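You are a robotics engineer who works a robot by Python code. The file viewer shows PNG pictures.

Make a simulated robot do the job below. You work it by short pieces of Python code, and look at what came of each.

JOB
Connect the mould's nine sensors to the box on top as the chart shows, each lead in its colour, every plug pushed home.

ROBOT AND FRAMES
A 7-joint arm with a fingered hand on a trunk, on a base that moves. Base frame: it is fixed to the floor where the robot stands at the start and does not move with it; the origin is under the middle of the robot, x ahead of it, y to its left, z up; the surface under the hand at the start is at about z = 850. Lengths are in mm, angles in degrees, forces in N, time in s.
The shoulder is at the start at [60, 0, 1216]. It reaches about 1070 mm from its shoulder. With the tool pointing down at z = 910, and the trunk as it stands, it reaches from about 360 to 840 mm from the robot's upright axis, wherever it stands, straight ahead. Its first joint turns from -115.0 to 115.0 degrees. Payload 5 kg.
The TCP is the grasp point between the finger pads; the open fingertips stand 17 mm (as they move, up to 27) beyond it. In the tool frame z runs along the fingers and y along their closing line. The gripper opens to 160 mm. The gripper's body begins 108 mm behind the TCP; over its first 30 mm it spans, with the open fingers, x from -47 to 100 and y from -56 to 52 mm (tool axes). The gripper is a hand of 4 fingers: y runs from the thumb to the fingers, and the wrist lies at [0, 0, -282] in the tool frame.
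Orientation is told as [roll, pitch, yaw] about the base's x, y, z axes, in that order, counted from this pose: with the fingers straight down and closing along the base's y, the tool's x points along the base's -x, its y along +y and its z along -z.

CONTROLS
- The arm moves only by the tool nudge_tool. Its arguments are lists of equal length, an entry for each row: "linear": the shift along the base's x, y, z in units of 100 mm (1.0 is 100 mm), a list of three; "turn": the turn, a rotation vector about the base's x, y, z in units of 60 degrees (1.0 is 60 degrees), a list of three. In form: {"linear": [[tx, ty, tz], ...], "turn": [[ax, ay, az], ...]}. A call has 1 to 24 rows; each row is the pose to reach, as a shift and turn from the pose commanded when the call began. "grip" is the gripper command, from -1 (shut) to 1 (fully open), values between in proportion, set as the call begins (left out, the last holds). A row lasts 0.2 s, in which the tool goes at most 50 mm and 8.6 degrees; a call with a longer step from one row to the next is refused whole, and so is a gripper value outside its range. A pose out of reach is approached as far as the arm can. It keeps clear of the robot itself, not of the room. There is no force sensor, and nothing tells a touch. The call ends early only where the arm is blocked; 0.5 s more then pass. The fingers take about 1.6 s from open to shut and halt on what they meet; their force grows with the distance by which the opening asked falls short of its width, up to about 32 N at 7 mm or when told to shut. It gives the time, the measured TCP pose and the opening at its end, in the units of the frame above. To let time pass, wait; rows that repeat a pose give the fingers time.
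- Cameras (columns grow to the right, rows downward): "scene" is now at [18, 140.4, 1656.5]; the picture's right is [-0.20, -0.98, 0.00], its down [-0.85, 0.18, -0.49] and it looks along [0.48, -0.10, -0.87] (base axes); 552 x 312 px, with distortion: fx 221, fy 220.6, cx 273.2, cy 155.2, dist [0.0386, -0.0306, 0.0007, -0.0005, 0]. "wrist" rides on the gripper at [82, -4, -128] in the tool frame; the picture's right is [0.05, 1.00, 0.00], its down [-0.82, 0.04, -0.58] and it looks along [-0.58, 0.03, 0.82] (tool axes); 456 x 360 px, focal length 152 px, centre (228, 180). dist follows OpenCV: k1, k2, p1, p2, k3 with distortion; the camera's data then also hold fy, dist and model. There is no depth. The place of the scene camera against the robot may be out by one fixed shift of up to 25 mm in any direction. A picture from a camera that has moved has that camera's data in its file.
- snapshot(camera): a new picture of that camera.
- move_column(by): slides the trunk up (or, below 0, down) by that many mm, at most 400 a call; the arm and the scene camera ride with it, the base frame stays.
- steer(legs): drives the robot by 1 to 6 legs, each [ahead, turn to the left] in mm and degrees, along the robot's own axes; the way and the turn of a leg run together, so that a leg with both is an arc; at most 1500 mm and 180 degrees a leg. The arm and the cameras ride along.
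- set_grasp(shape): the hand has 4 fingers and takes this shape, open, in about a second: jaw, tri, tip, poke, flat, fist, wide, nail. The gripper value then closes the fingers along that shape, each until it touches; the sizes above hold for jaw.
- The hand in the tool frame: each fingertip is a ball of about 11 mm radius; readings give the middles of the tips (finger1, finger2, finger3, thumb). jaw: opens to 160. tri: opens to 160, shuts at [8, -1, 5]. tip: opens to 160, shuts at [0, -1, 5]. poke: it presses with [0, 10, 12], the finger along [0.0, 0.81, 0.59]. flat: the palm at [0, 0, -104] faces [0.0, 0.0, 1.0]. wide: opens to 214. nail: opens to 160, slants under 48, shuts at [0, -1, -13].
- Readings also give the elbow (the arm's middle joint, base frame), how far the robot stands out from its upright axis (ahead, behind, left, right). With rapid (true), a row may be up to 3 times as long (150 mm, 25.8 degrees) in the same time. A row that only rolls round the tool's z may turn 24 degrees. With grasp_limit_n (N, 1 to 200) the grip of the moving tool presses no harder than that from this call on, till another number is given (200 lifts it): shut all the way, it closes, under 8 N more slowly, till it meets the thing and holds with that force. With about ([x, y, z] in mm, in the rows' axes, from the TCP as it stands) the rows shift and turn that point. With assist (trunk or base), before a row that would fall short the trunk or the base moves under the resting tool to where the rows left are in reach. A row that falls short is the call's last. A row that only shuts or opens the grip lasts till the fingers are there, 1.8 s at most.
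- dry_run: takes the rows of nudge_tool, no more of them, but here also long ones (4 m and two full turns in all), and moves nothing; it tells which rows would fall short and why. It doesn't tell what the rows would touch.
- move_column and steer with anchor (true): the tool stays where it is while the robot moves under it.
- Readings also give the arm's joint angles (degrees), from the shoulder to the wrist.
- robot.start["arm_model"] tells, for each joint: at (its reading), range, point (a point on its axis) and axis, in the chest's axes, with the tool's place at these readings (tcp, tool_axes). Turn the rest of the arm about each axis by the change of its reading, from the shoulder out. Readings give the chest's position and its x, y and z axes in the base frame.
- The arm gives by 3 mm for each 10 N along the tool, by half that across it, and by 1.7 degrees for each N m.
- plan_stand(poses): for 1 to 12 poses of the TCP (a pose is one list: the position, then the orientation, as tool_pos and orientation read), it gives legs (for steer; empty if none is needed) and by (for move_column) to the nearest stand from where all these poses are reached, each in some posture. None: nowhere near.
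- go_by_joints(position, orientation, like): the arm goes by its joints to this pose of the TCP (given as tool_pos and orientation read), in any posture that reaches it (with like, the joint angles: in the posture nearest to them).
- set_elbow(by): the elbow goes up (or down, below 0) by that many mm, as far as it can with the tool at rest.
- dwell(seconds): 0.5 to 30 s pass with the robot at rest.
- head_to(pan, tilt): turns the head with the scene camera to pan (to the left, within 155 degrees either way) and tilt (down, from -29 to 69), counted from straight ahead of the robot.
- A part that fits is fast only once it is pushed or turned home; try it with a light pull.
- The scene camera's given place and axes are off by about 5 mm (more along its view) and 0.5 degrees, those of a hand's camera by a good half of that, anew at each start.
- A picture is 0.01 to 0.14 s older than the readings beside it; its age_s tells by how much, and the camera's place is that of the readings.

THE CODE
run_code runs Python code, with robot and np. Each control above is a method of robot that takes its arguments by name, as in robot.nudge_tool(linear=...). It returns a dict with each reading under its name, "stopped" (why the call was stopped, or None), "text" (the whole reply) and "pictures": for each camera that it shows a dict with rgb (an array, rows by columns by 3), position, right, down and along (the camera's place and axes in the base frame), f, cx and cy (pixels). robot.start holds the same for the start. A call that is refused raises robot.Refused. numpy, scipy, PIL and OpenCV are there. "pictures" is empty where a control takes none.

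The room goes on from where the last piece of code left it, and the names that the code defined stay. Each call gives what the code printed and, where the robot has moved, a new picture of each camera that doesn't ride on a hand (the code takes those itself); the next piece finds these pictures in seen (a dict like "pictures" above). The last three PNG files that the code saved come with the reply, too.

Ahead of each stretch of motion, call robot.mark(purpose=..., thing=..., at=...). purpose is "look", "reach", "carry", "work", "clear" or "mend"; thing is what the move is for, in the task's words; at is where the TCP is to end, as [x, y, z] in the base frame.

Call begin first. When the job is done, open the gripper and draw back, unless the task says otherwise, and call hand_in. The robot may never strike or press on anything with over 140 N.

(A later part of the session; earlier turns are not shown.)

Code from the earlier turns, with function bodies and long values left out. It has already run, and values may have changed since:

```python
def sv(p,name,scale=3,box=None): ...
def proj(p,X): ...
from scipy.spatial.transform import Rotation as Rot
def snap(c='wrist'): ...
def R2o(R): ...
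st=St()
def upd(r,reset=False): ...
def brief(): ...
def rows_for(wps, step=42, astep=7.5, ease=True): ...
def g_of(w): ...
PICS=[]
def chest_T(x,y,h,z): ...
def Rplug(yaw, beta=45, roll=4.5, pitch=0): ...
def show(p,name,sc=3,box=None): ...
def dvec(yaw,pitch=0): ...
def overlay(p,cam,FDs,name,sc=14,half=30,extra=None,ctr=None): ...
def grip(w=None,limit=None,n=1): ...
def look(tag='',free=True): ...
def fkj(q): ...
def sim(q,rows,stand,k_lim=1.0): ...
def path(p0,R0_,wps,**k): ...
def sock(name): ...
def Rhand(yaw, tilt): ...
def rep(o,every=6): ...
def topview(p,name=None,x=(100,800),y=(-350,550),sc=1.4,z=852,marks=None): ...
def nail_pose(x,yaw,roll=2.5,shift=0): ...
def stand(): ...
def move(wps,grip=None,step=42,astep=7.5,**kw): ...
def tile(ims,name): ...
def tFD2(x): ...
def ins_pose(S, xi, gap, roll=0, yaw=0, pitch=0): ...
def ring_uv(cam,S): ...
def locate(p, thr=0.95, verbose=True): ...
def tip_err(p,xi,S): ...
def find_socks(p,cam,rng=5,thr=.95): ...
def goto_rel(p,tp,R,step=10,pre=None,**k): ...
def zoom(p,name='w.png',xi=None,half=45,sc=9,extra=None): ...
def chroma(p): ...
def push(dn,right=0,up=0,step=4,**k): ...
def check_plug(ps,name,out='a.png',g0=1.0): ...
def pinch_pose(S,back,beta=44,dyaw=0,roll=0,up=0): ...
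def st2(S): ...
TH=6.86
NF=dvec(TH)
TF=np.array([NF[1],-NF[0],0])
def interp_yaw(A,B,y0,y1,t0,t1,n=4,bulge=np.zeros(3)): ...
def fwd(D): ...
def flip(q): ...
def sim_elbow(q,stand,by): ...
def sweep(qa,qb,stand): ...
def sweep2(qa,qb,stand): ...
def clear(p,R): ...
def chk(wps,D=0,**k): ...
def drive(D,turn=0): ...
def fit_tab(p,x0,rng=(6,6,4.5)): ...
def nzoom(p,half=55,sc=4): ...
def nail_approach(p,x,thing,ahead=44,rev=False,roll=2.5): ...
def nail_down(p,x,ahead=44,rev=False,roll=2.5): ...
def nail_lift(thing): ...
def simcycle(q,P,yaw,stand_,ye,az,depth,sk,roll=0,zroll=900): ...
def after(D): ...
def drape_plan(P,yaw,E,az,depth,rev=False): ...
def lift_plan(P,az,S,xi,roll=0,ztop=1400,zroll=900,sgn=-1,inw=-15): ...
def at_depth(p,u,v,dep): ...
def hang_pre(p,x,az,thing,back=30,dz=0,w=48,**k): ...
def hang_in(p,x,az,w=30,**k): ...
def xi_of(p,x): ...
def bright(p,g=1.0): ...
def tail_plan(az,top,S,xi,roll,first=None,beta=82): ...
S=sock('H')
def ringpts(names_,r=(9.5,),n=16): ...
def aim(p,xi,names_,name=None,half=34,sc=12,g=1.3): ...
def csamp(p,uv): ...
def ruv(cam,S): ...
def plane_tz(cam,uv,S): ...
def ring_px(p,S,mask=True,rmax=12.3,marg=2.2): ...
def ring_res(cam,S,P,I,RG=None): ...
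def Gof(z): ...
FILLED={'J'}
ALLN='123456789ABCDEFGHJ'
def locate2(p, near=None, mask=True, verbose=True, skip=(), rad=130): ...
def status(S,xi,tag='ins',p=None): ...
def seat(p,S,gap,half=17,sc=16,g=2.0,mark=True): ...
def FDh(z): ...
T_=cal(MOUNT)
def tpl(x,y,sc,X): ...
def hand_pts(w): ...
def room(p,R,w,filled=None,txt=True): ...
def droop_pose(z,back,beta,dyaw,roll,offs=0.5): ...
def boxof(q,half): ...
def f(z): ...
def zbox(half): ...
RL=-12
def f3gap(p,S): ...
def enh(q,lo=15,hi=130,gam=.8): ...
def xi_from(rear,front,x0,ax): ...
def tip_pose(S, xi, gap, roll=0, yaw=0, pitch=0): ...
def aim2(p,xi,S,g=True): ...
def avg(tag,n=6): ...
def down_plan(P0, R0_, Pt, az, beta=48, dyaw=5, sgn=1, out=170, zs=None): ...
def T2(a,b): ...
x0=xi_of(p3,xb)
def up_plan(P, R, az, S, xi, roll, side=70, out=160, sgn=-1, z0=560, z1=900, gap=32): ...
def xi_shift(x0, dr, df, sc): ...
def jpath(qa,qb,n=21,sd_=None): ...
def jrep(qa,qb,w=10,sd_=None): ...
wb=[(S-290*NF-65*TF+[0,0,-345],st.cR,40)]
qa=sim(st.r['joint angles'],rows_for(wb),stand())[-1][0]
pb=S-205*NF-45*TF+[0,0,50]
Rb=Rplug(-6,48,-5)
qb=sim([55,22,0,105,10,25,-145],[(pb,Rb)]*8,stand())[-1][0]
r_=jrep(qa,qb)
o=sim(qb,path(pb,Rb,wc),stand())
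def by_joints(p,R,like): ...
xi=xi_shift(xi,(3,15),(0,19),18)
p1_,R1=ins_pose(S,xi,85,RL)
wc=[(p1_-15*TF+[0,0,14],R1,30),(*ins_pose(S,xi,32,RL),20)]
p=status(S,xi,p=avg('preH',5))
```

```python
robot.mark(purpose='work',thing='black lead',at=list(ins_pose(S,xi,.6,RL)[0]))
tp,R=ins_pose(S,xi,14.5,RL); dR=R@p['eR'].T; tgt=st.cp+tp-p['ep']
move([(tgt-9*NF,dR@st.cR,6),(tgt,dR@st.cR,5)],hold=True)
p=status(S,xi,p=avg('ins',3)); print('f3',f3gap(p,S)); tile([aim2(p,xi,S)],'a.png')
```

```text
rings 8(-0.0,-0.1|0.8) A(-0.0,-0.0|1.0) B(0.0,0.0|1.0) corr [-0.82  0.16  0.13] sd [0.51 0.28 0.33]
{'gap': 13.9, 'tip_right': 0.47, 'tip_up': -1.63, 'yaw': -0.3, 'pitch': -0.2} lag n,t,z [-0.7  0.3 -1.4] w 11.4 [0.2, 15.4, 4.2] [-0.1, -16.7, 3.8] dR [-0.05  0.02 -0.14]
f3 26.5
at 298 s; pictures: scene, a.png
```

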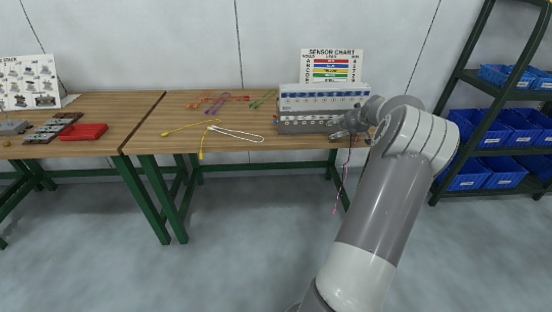

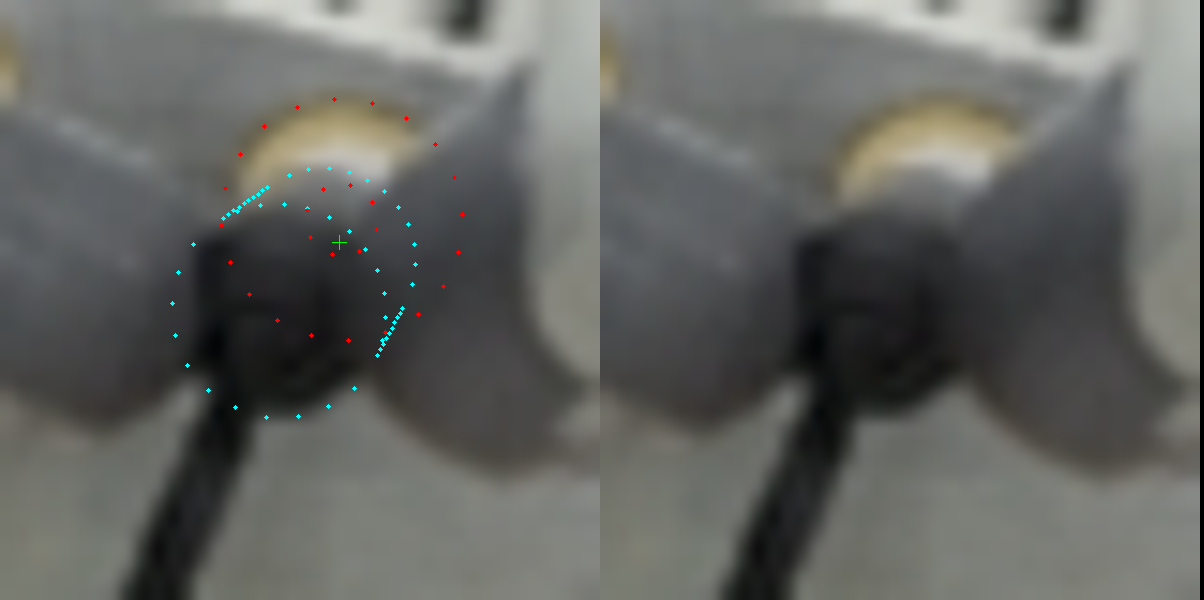

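```python
push(.6,right=-.5,up=1.9)
p=status(S,xi,p=avg('ins',3)); print('f3',f3gap(p,S)); tile([aim2(p,xi,S)],'a.png')
```

```text
rings 7(0.1,-0.6|0.2) 8(0.0,0.0|0.9) A(-0.0,-0.0|1.0) B(0.0,0.0|1.0) corr [-0.78  0.7   0.07] sd [0.48 0.18 0.29]
{'gap': 13.8, 'tip_right': -0.32, 'tip_up': 0.03, 'yaw': -0.3, 'pitch': -0.2} lag n,t,z [-0.2  0.6 -1.2] w 11.4 [0.2, 15.4, 4.2] [-0.1, -16.7, 3.8] dR [-0.07  0.   -0.15]
f3 26.4
at 300 s; pictures: scene, a.png
```

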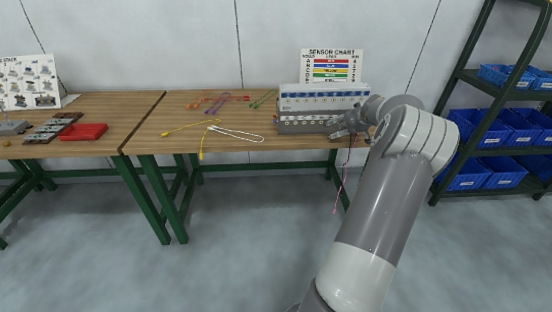

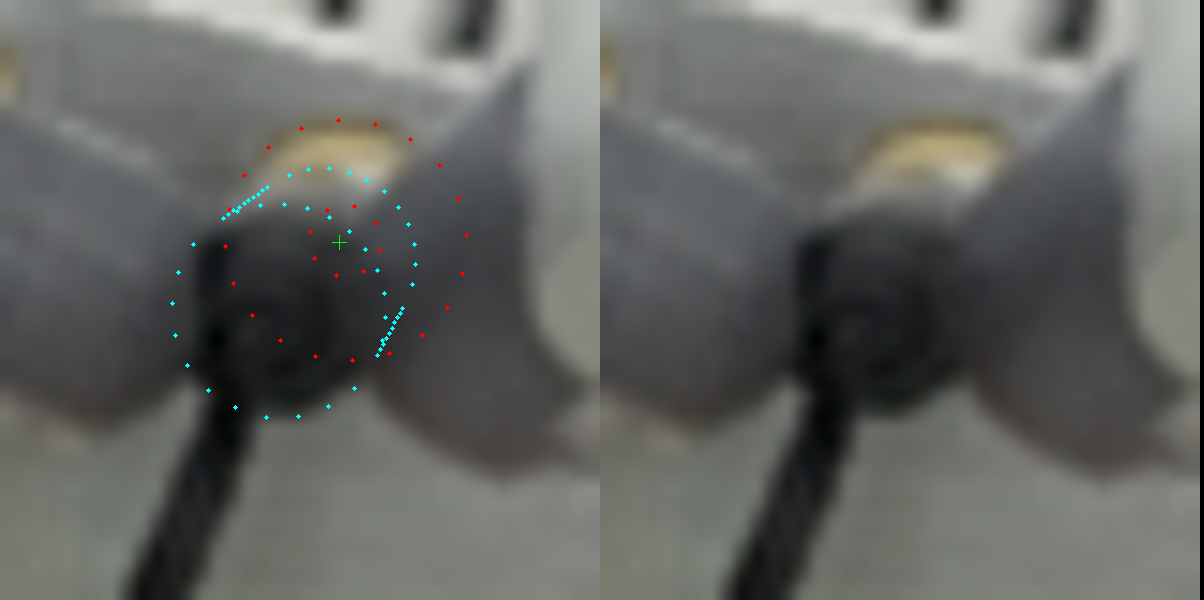

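```python
push(9,right=.2,up=0,step=2.3)
p=status(S,xi,p=avg('ins',3)); print('f3',f3gap(p,S)); tile([aim2(p,xi,S)],'a.png')
```

```text
rings 8(-0.1,0.0|0.6) A(0.0,-0.0|1.0) B(-0.0,0.0|1.0) F(0.0,-1.5|0.2) corr [-0.14  0.23  0.5 ] sd [0.44 0.28 0.33]
{'gap': 6.0, 'tip_right': 1.12, 'tip_up': -1.17, 'yaw': -0.5, 'pitch': -0.1} lag n,t,z [ 0.9 -0.5  0.1] w 11.5 [0.2, 15.4, 4.2] [-0.1, -16.7, 3.8] dR [-0.03 -0.07 -0.34]
f3 18.2
at 301 s; pictures: scene, a.png
```

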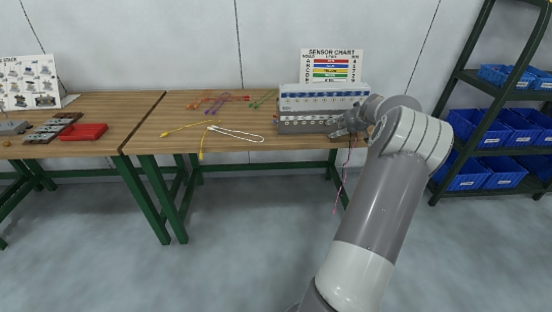

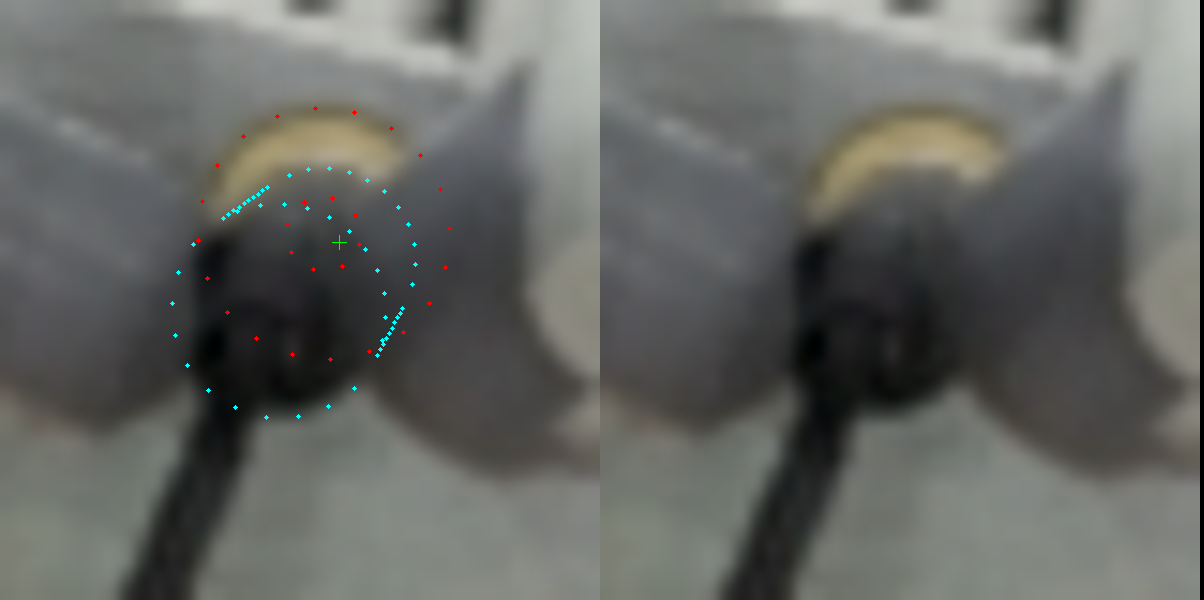

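```python
push(7,right=-1.2,up=1.0,step=2.4)
p=status(S,xi,p=avg('ins',3)); print('f3',f3gap(p,S)); tile([aim2(p,xi,S)],'a.png')
```

```text
rings 8(-0.0,-0.1|0.6) A(-0.0,0.0|1.0) B(0.0,0.0|1.0) F(0.2,-0.6|0.2) corr [-0.27  0.17  0.79] sd [0.45 0.28 0.35]
{'gap': 1.9, 'tip_right': 1.04, 'tip_up': 0.26, 'yaw': -0.5, 'pitch': -0.3} lag n,t,z [ 3.9 -1.6 -0.5] w 11.8 [0.2, 15.4, 4.2] [-0.1, -16.7, 3.8] dR [-0.03  0.13 -0.38]
f3 14.0
at 302 s; pictures: scene, a.png
```

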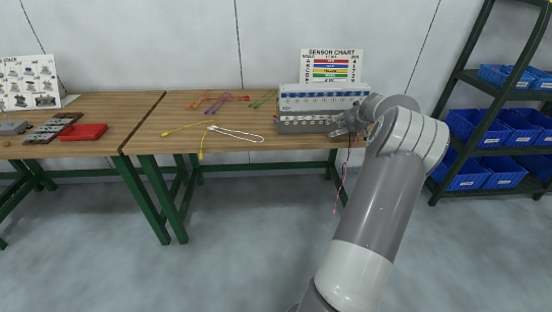

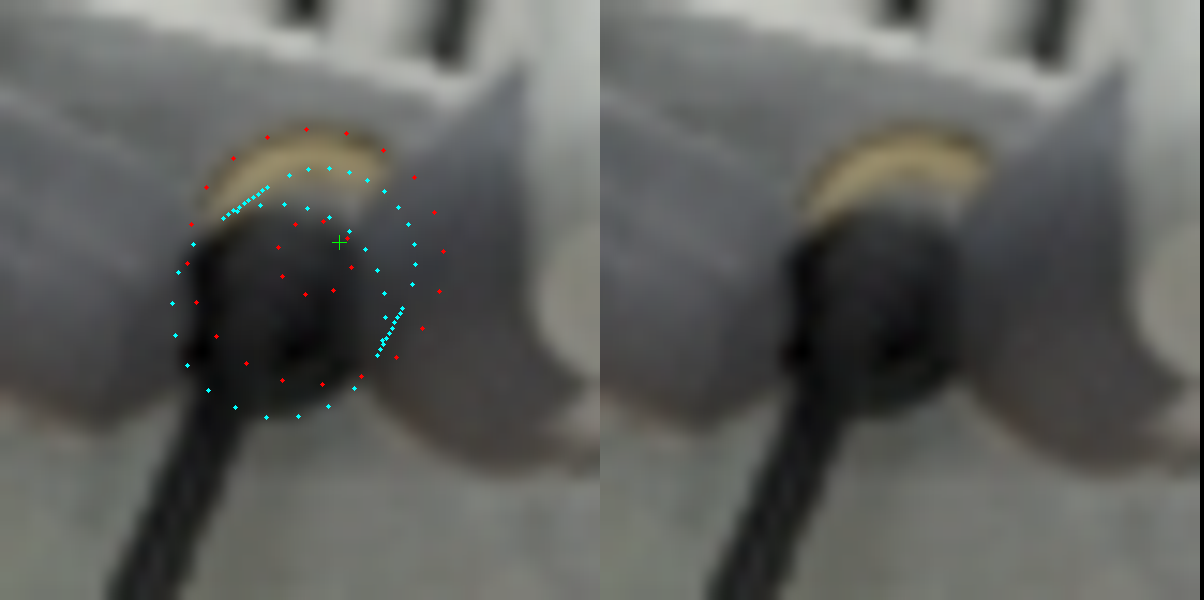

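```python
push(5.5,right=-1.2,up=0,step=2)
p=status(S,xi,p=avg('ins',3)); print('f3',f3gap(p,S)); tile([aim2(p,xi,S)],'a.png')
```

```text
rings 8(-0.1,-0.1|0.5) A(-0.0,-0.0|1.0) B(0.0,0.1|1.0) F(0.2,-0.3|0.3) corr [-0.67 -0.18 -0.03] sd [0.47 0.3  0.32]
{'gap': -2.2, 'tip_right': 0.67, 'tip_up': 0.37, 'yaw': -0.5, 'pitch': -0.4} lag n,t,z [ 5.3 -2.5 -0.7] w 11.8 [0.2, 15.4, 4.2] [-0.1, -16.7, 3.8] dR [-0.09  0.22 -0.38]
f3 10.0
at 302 s; pictures: scene, a.png
```

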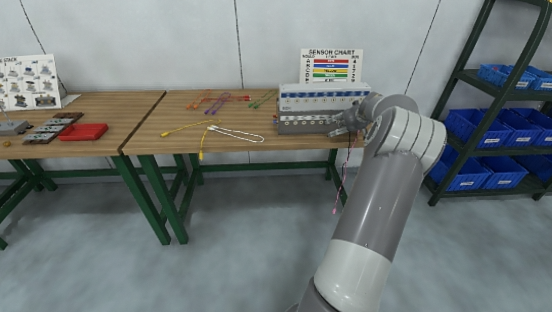

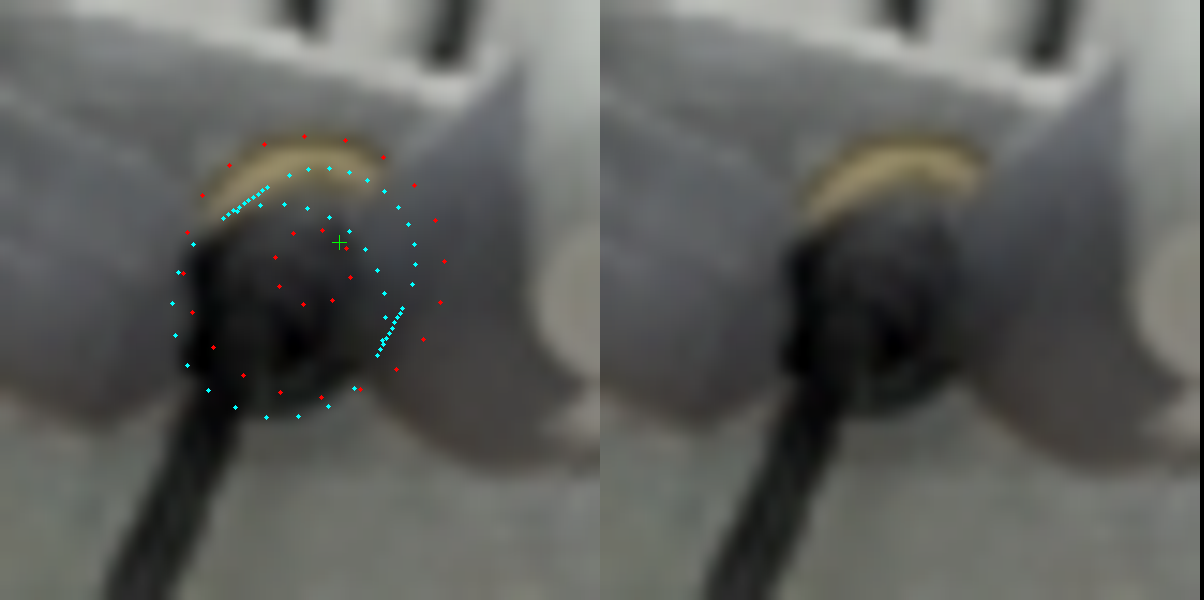

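```python
move([(st.cp+3*NF-.7*TF,Rot.from_euler('z',.8,degrees=True).as_matrix()@st.cR)],step=1.5,hold=True)
p=status(S,xi,p=avg('ins',3)); print('f3',f3gap(p,S)); tile([aim2(p,xi,S)],'a.png')
```

```text
rings A(-0.0,-0.0|1.0) B(0.0,0.0|1.0) F(0.1,-0.7|0.3) corr [-0.36  0.69  0.48] sd [0.62 0.6  0.5 ]
{'gap': -2.8, 'tip_right': 0.45, 'tip_up': -0.21, 'yaw': 0.4, 'pitch': -0.7} lag n,t,z [ 7.6 -3.6 -0.3] w 12.1 [0.2, 15.4, 4.2] [-0.2, -15.4, 3.0] dR [ 0.07  0.55 -0.3 ]
f3 10.8
at 303 s; pictures: scene, a.png
```

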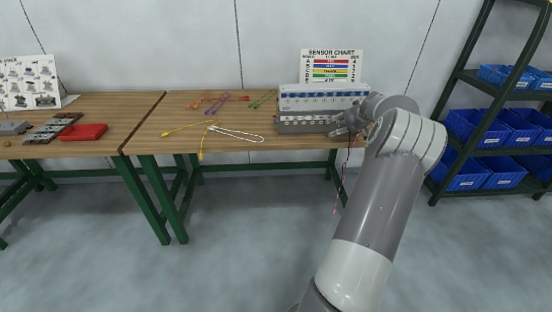

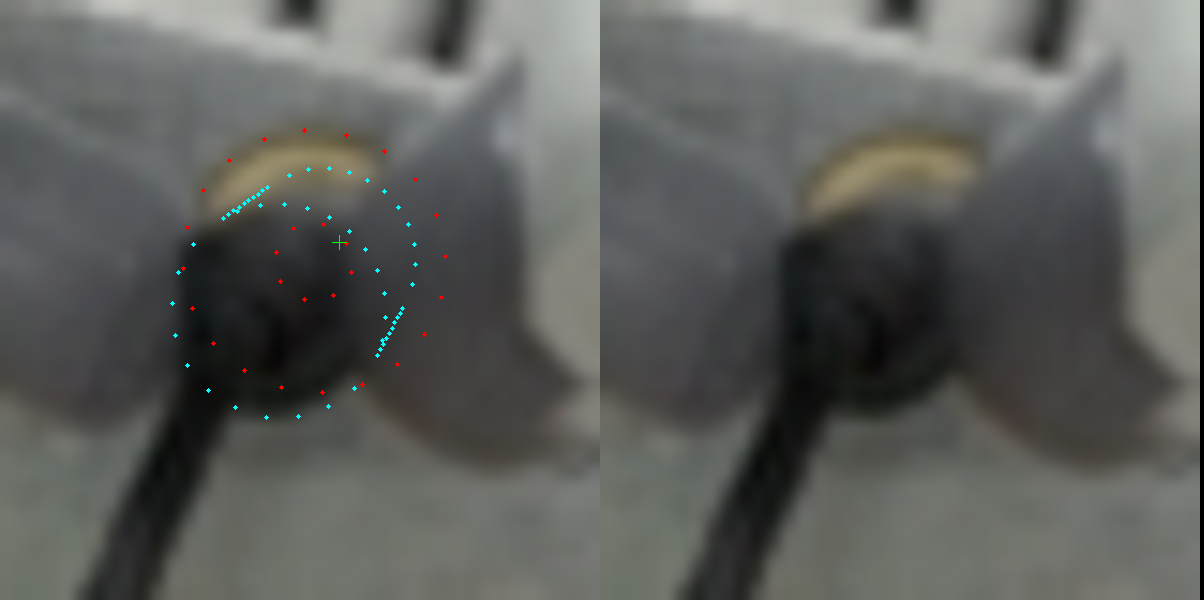

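```python
def release_check(name,p,nb=(),roll=-6,w=20,dz=85,lag0=.3,shift=0):
    S=sock(name); lag=p['cp']-p['ep']
    robot.mark(purpose='clear',thing=THING[name],at=list(st.cp-25*NF+[0,0,dz]))
    move([(st.cp-((lag@NF)-lag0)*NF-(lag@TF)*.8*TF,st.cR)],step=5)
    q=look('eased'); locate2(q,name,verbose=False,skip=name); lag=q['cp']-q['ep']; print('eased lag',np.round([lag@NF,lag@TF,lag[2]],1),'moved back',round((p['ep']-q['ep'])@NF,1))
    grip(w)
    move([(st.cp-5*NF+[0,0,22],st.cR,12),(st.cp-22*NF+shift*TF+[0,0,dz],Rplug(TH+4,44,roll),30)]); brief()
    FILLED.add(name); p=avg('check'+name,3); locate2(p,name); ims=[]
    for k in (name,)+tuple(nb):
        z,_=check_plug([p],k); ims.append(overlay(enh(p,5,190),p['cam'],[(sock(k)-.7*NF,NF)],None,sc=12,half=20))
        if k==name: ims.insert(0,overlay(enh(p,5,190),p['cam'],[],None,sc=12,half=20,ctr=proj(p['cam'],S-14.7*NF)[0]))
    tile(ims,'a.png'); show(p,'b.png',2); return p
THING={k:c+' lead' for ks,c in (('A4','red'),('B1','blue'),('C7','yellow'),('D2','green'),('E9','white'),('F3','orange'),('G5','purple'),('H8','black'),('J6','pink')) for k in ks}
p=release_check('H',p,'J')
```

```text
eased lag [ 1.2 -0.6 -0.4] moved back 0.9
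t 307.0 pos [271.0, -498.4, 1003.3] ori [-8.4, -43.8, 16.6] w 20.4 cmd-meas [-0.81  0.6   0.2 ] q [71.4, 38.1, 14.0, 62.9, 2.1, 46.4, -144.1] stop None
rings 1(-0.0,-0.0|1.0) 2(-0.0,-0.0|1.0) 7(0.0,-0.0|0.8) 8(0.0,-0.0|1.0) A(0.0,0.0|1.0) B(-0.1,-0.1|1.0) D(-0.0,-0.0|0.5) E(-0.0,-0.0|0.9) F(0.0,-0.0|1.0) G(-0.0,0.0|1.0) corr [0.22 0.5  0.74] sd [0.26 0.11 0.16]
H gap,right,up,yaw,pitch [ 1.34 -0.03 -0.01  0.36 -1.07] rms 5.3
J gap,right,up,yaw,pitch [ 2.08  0.09  0.05  1.23 -0.07] rms 4.6
at 307 s; pictures: scene, a.png, b.png
```

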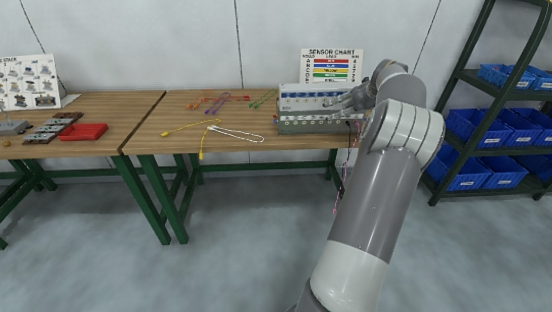

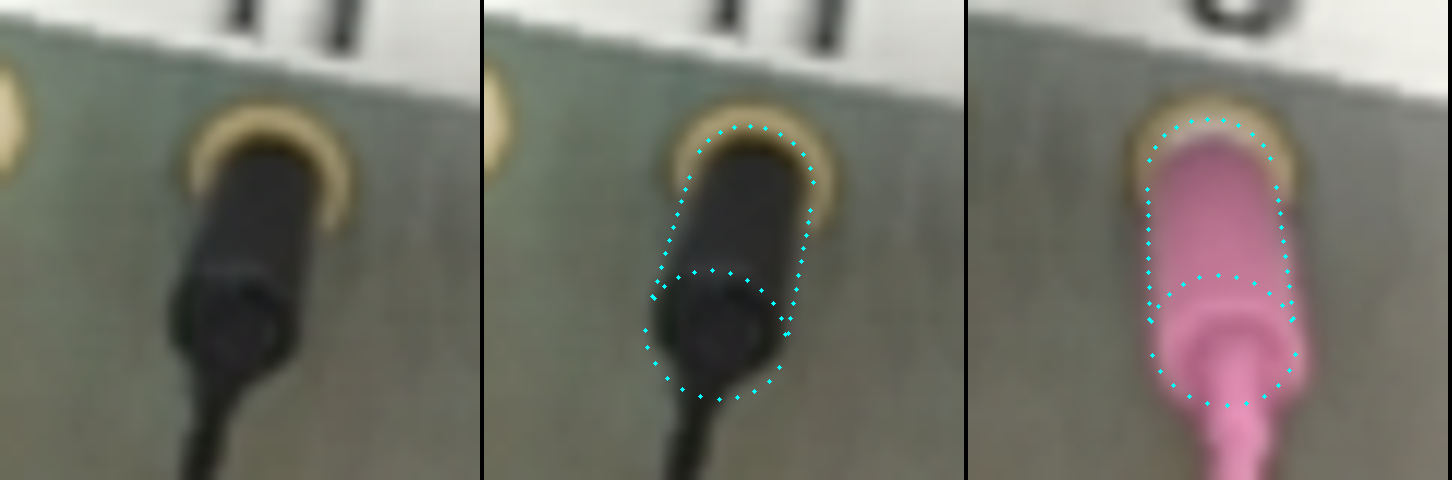

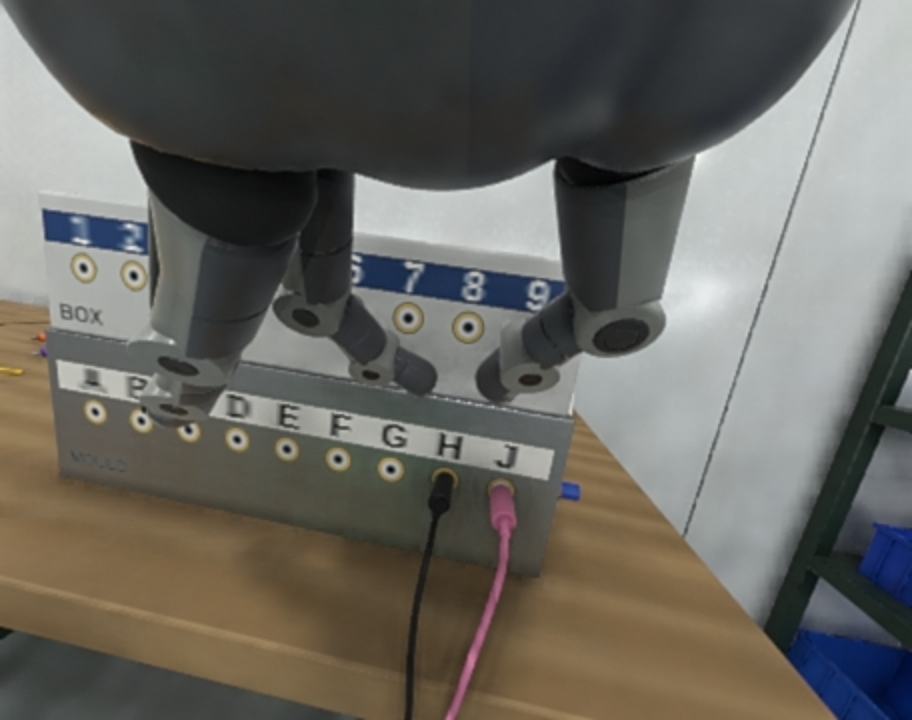

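```python
SJ=sock('J')
for i in range(47,52):
    q=PICS[i]; locate(q,verbose=False); c=q['ep']+q['eR']@np.array([0,-.7,4.5]); lag=q['cp']-q['ep']
    print(q['tag'],np.round([(SJ-c)@NF,(c-SJ)@TF,(c-SJ)[2]],1),np.round([lag@NF,lag@TF,lag[2]],1),q['tips'][1],q['tips'][3])
tile([zoom(PICS[i],None,None,half=20,sc=9) for i in range(47,52)],'a.png')
for ro in (0,6): print(room(*pinch_pose(SJ,43,44,2,ro),14,filled='H'),room(*pinch_pose(SJ,35,44,2,ro),3,filled='H'))
```

```text
rear0 [40.   0.7 -0.9] [ 0.1 -0.1 -1.2] [-0.2, 24.2, 6.1] [-0.2, -26.7, 4.2]
rear [39.9 -0.3 -1.2] [-0.9  0.5 -0. ] [0.1, 10.7, 6.0] [0.3, -12.8, 3.9]
rear [38.1  0.6 -0.2] [ 1.5 -0.3 -1. ] [0.1, 10.7, 6.0] [0.3, -12.8, 3.9]
rear [36.3  0.6 -0.2] [ 3.9 -0.2 -1.1] [0.1, 10.7, 6.0] [0.7, -11.8, 4.1]
rear [35.4  0.5  0.5] [ 7.2 -0.2 -1.8] [0.1, 10.7, 6.0] [0.9, -12.3, 2.5]
face 20.2 f3; table 37.2 f1; plug 10.5 f2; cord 3.2 f2K; face 7.8 f3; table 33.0 f1; plug 6.9 f2K; cord -0.4 f2K;
face 20.2 f3; table 48.2 f1; plug 10.5 f2; cord 6.0 f2K; face 7.8 f3; table 42.9 f1; plug 8.0 f2; cord 3.1 f2K;
at 307 s; pictures: a.png
```

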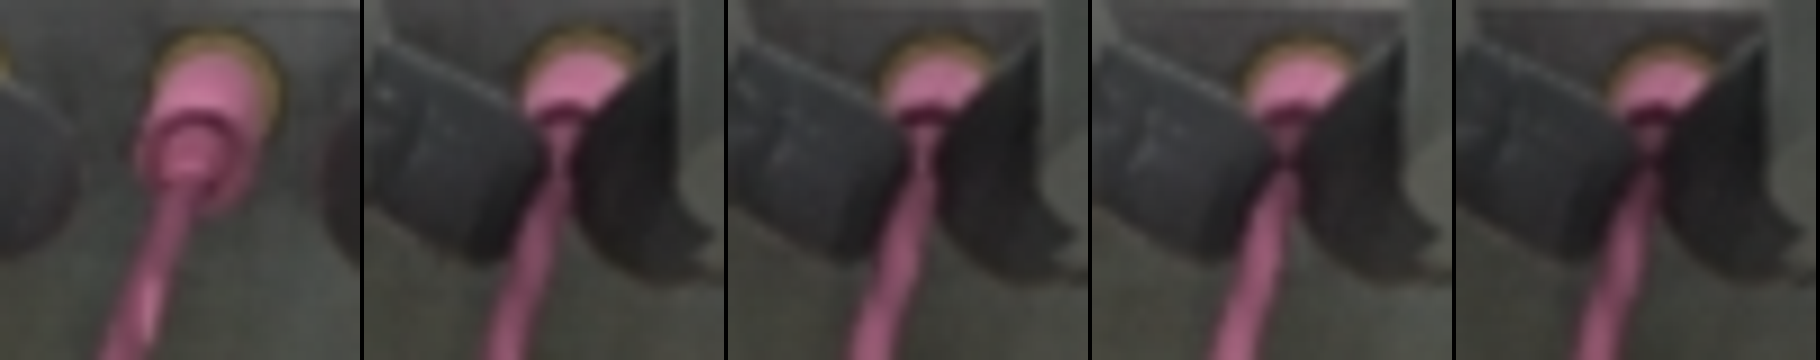

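```python
def rear_push(name,p,roll=5,beta=44,dyaw=2,back=40.5,dist=12,w=None):
    S=sock(name); tp,R=pinch_pose(S,back,beta,dyaw,roll); off=st.cp-p['ep']; dRc=st.cR.T@p['eR']
    robot.mark(purpose='mend',thing=THING[name],at=list(tp+5*NF))
    move([(tp+off+[0,0,24]-3*NF,R@dRc.T,30),(tp+off+[0,0,5],R@dRc.T,10)],grip=None if w is None else g_of(w))
    q=look('rear'); locate2(q,name,verbose=False); e=tp-q['ep']; print('err',np.round([e@NF,e@TF,e[2]],1))
    move([(st.cp+e,st.cR)],step=3); grip(limit=25); q=st3(S)
    c=q['ep']+q['eR']@np.array([0,-.7,4.5]); 
    push(dist+((S-c)@NF-40),right=-1.2-(c-S)@TF,up=-(c-S)[2]*.7,step=2.5); return st3(S)
def st3(S):
    p=look('rear'); locate2(p,min(ALLN,key=lambda k:np.linalg.norm(sock(k)-S)),verbose=False); c=p['ep']+p['eR']@np.array([0,-.7,4.5]); lag=st.cp-p['ep']
    print('pinch from face %.1f right %.1f up %.1f'%((S-c)@NF,(c-S)@TF,(c-S)[2]),'lag',np.round([lag@NF,lag@TF,lag[2]],1),'w',st.r['width'],p['tips'][1],p['tips'][3]); return p
def push(dn,right=0,up=0,step=4,**k):
    return move([(st.cp+dn*NF+right*TF+[0,0,up],st.cR)],step=step,**k)
p=rear_push('J',p); zoom(p,'a.png',None,half=40,sc=9)
```

```text
err [-1.2 -0.8 -3.6]
pinch from face 40.8 right -0.2 up 0.3 lag [-1.9 -0.8 -0.3] w 0.9 [-0.5, 9.4, 6.4] [-0.2, -13.0, 3.7]
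pinch from face 37.6 right 0.9 up 1.8 lag [ 7.7 -2.9 -2. ] w 1.6 [-0.4, 11.4, 6.3] [0.5, -11.3, 3.8]
at 312 s; pictures: scene, a.png
```

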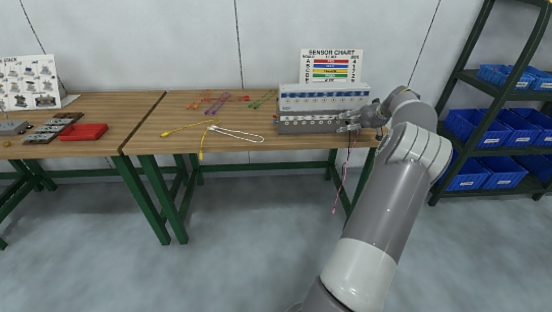

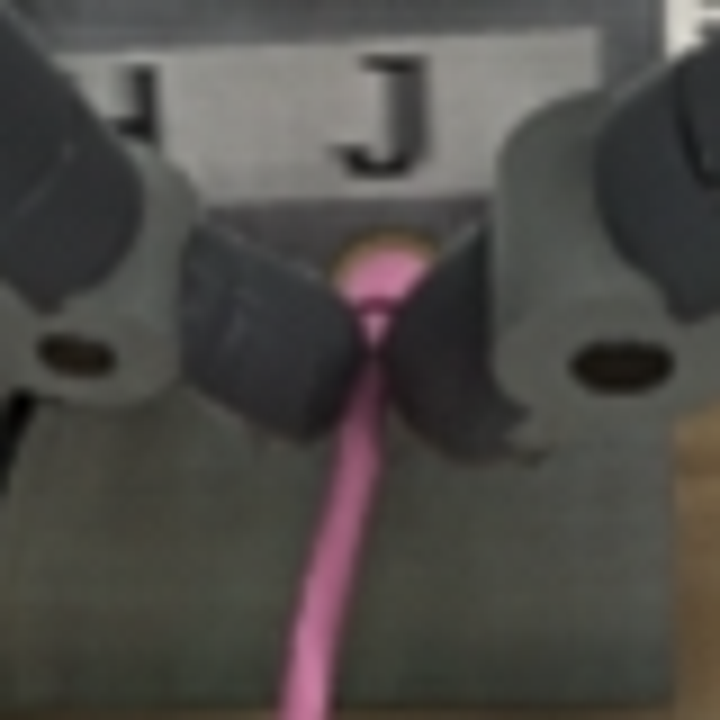

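```python
p=release_check('J',p,'H',lag0=1.5,w=14,shift=-20,roll=0)
s=snap('scene'); sv(s,'c.png',10,(315,118,380,232))
```

```text
eased lag [ 2.4 -0.5 -2.3] moved back 0.9
t 315.7 pos [259.4, -521.1, 1002.0] ori [0.4, -44.1, 10.7] w 13.4 cmd-meas [-2.22  0.54  0.35] q [76.8, 40.3, 17.7, 59.9, 4.1, 53.0, -148.1] stop None
rings 1(0.0,-0.0|1.0) 8(0.0,-0.1|1.0) 9(-0.2,0.1|0.4) A(-0.0,-0.0|1.0) B(-0.0,-0.0|1.0) C(0.0,0.0|1.0) D(0.0,-0.0|0.7) E(-0.1,0.1|1.0) F(0.1,0.0|1.0) G(0.0,-0.0|1.0) corr [-0.51  0.75  1.38] sd [0.32 0.12 0.17]
J gap,right,up,yaw,pitch [-2.08  0.    0.03  0.12  0.11] rms 4.9
H gap,right,up,yaw,pitch [ 0.74 -0.09 -0.04  0.46 -0.67] rms 6.3
at 316 s; pictures: scene, a.png, b.png, c.png
```

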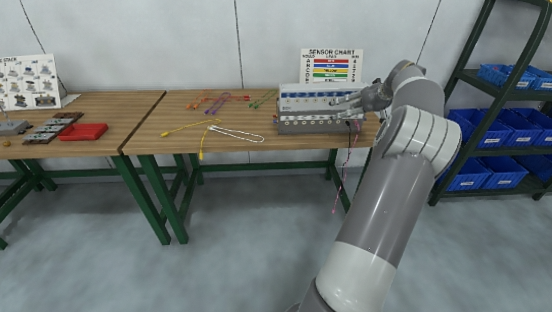

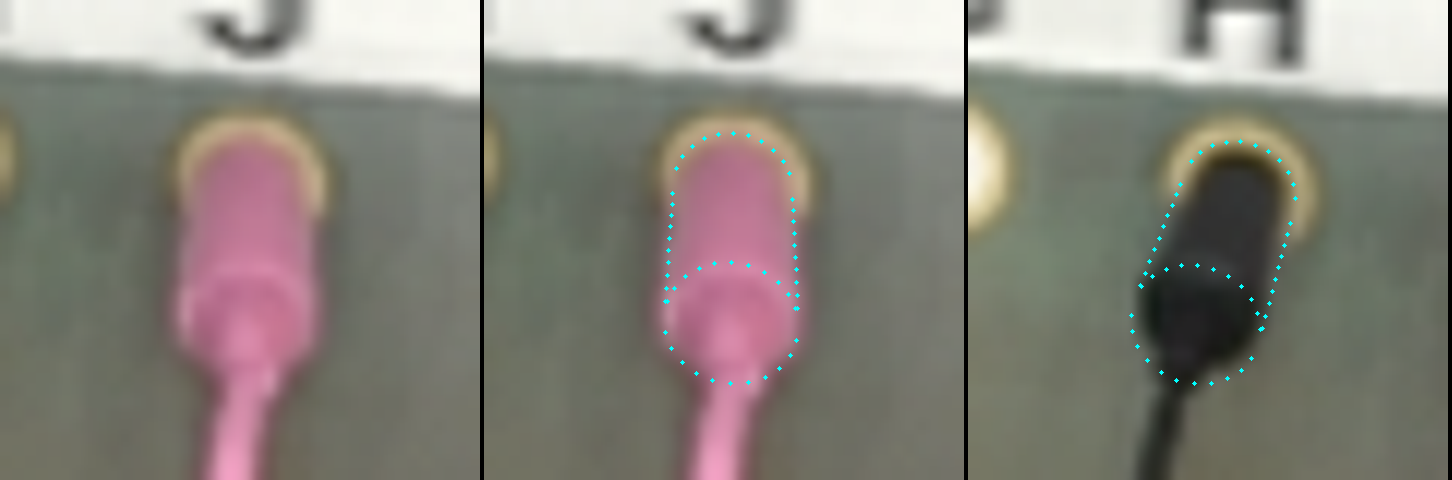

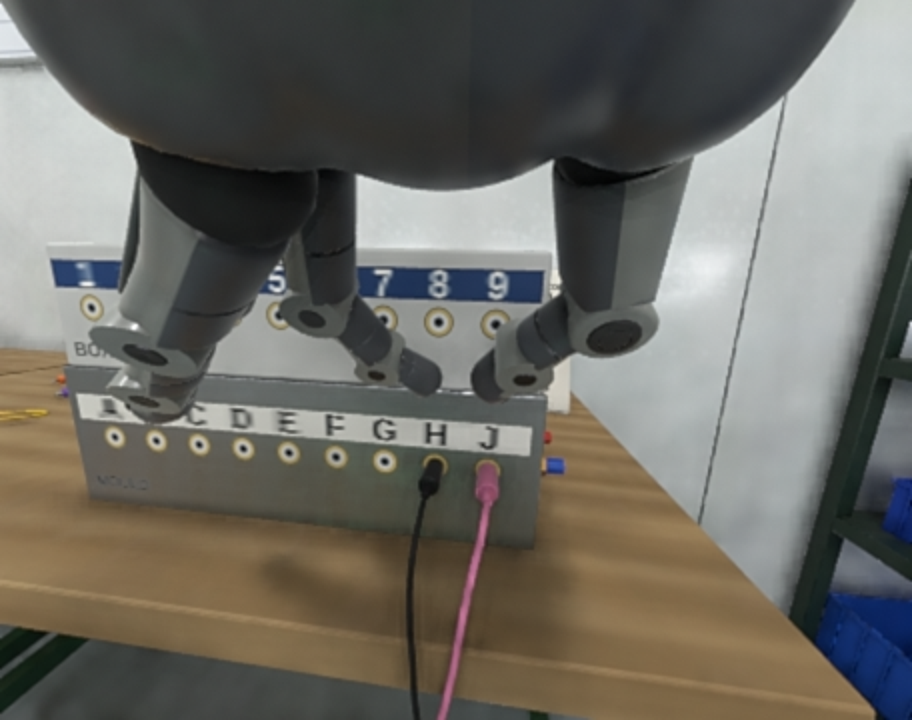

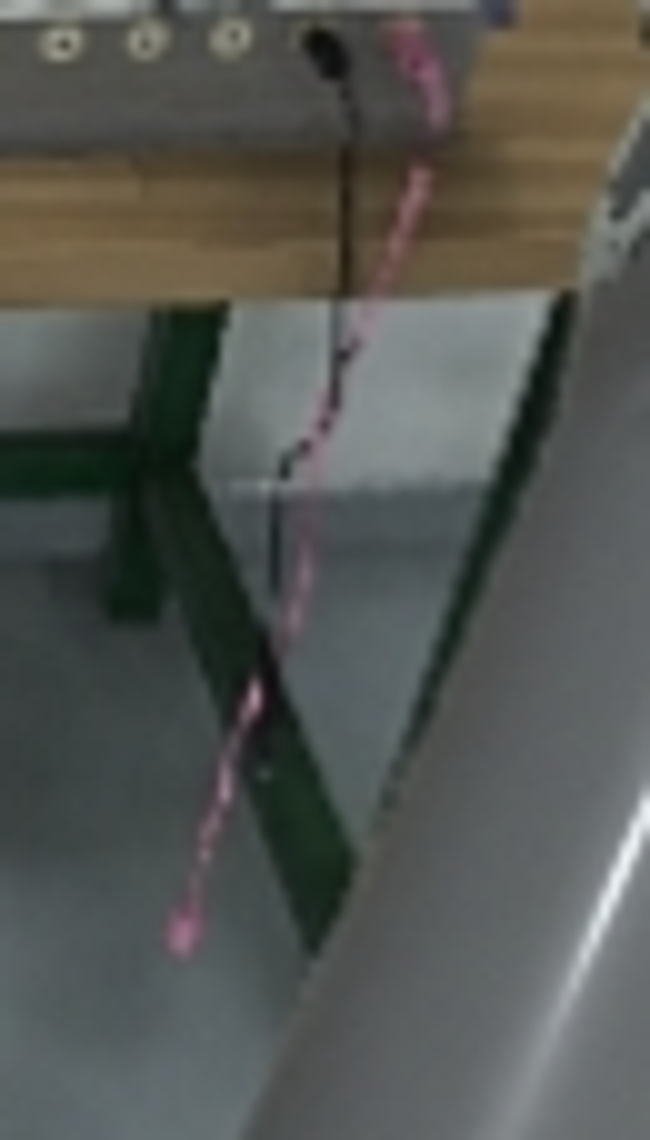

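```python
s=snap('scene'); topview(s,'a.png',x=(100,850),y=(-150,550))
def to_pick_plan(x,D,z=985,ahead=44,yaw=None,n=4):
    yaw=x[2]%360 if yaw is None else yaw
    P1=np.r_[np.array(x[:2])+dvec(x[2])[:2]*ahead,z]-fwd(D)
    t0=(st.cp-sock('E'))@TF; A=sock('E')+(t0-25)*TF-135*NF; A[2]=1020
    B=sock('E')-230*TF-175*NF; B[2]=1010
    w=[(A,Rhand(355,32))]
    l1=np.linalg.norm(B-A); l2=np.linalg.norm(P1-B); f=l1/(l1+l2); ym=355+(yaw-355)*f
    w+=interp_yaw(A,B,355,ym,32,32*(1-f)*.6,n=2)+interp_yaw(B,P1,ym,yaw,32*(1-f)*.6,0,n=2)
    return w
xP=np.array([475,235,173.])
for D in (380,420):
    w=to_pick_plan(xP,D); o=chk(w,D=D); gp,gR=nail_pose(xP,173)
    o2=sim(o[-1][0],path(w[-1][0]+fwd(D),w[-1][1],[(gp+44*dvec(173),gR),(gp,gR)]),after(D)); print(rep(o2))
```

```text
29 rows maxerr 10  min|q6| 53  maxstep 11  q4max 73 q1 18..74 q5 -38..1 q7 -140..65 end [ 18.  61. -29.  12. -23. 134.  65.] clear mould 17 table 118
maxerr 11  min|q6| 105  maxstep 17  q4max 39 q1 12..19 q5 -23..-13 q7 67..78 end [ 19.  71. -26.  13. -17. 118.  74.]
31 rows maxerr 0  min|q6| 53  maxstep 11  q4max 73 q1 12..74 q5 -38..1 q7 -140..66 end [ 12.  50. -34.  36. -16. 121.  66.] clear mould 16 table 118
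maxerr 0  min|q6| 96  maxstep 11  q4max 56 q1 6..13 q5 -12..-5 q7 70..76 end [ 13.  61. -33.  37.  -8. 106.  73.]
at 316 s; pictures: a.png
```

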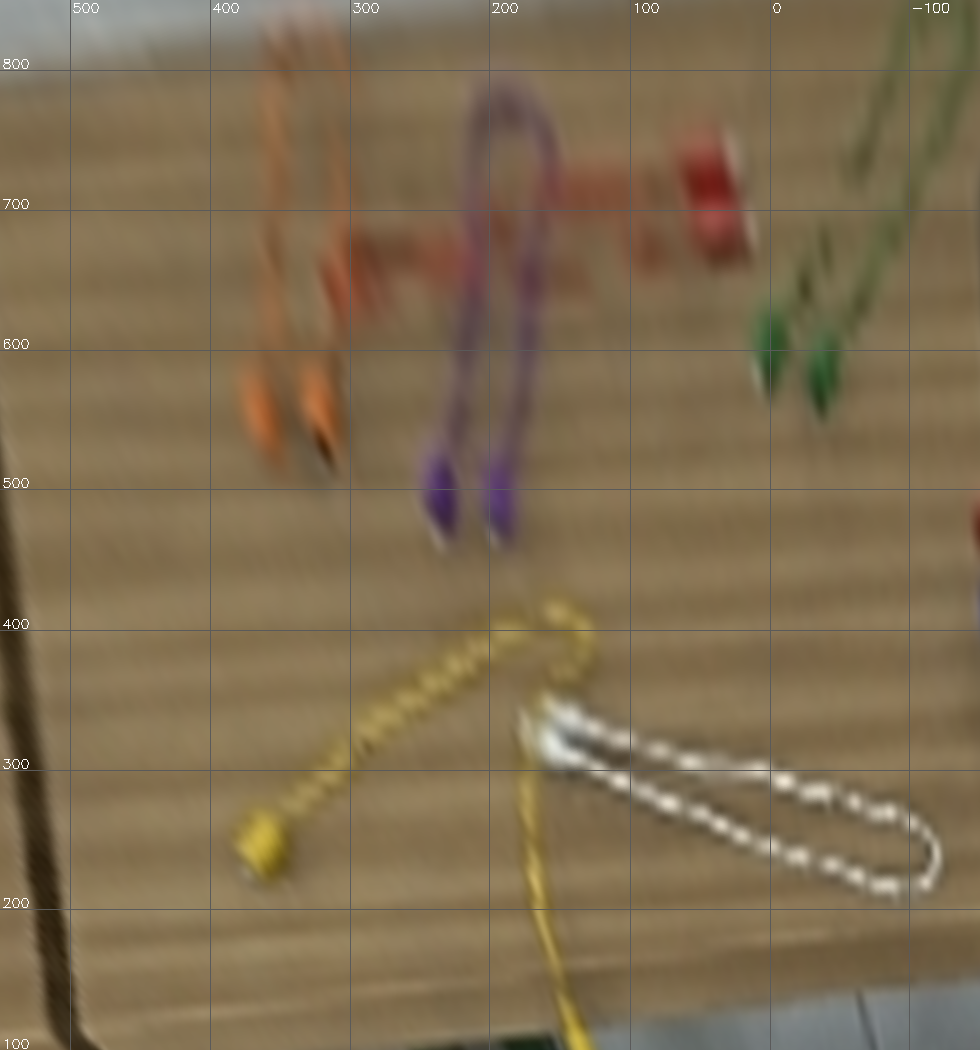

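```python
def to_pick_plan(x,D,z=985,ahead=44,yaw=None):
    yaw=x[2]%360 if yaw is None else yaw
    P1=np.r_[np.array(x[:2])+dvec(x[2])[:2]*ahead,z]-fwd(D)
    t0=(st.cp-sock('E'))@TF; A=sock('E')+(t0-25)*TF-150*NF; A[2]=1020
    B=sock('E')+min(-230,t0-120)*TF-190*NF; B[2]=1010
    w=[(A,Rhand(355,32))]
    l1=np.linalg.norm(B-A); l2=np.linalg.norm(P1-B); f=l1/(l1+l2); ym=355+(yaw-355)*f
    w+=interp_yaw(A,B,355,ym,32,32*(1-f)*.6,n=2)+interp_yaw(B,P1,ym,yaw,32*(1-f)*.6,0,n=2)
    return w
def go_pick(x,D,thing,turn=0,**k):
    w=to_pick_plan(x,D,**k); o=chk(w,D=D)
    if max(e[1] for e in o)>4: print('NOT MOVED'); return None
    robot.mark(purpose='reach',thing=thing,at=list(w[-1][0]+fwd(D)))
    move(w,step=46,astep=8)
    if st.bad: return None
    drive(D,turn); cp0,cR0=st.cp.copy(),st.cR.copy(); upd(robot.set_grasp(shape='nail')); brief()
    return look('field')
DD=430
p=go_pick(xP,DD,'purple lead')
x=fit_tab(p,xP); xt_=fit_tab(p,[470,197,172]); print(x,xt_)
show(p,'a.png',3); topview(p,'b.png',x=(200,800),y=(-50,450),sc=2)
```

```text
31 rows maxerr 0  min|q6| 53  maxstep 11  q4max 76 q1 11..74 q5 -39..1 q7 -140..68 end [ 11.  47. -32.  41. -16. 118.  68.] clear mould 31 table 118
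drive None [-265.7, -20.4, 954.5] 42.7 [430.3, 250.1, 984.1] w 13.4
t 325.7 pos [430.1, 250.1, 984.2] ori [0.2, 0.0, 173.7] w 159.8 cmd-meas [ 0.2  0.  -0.1] q [11.3, 48.1, -32.9, 40.2, -16.3, 118.6, 67.0] stop None
[472.69 236.41 171.42] [469.58 196.43 170.56]
at 326 s; pictures: scene, a.png, b.png
```

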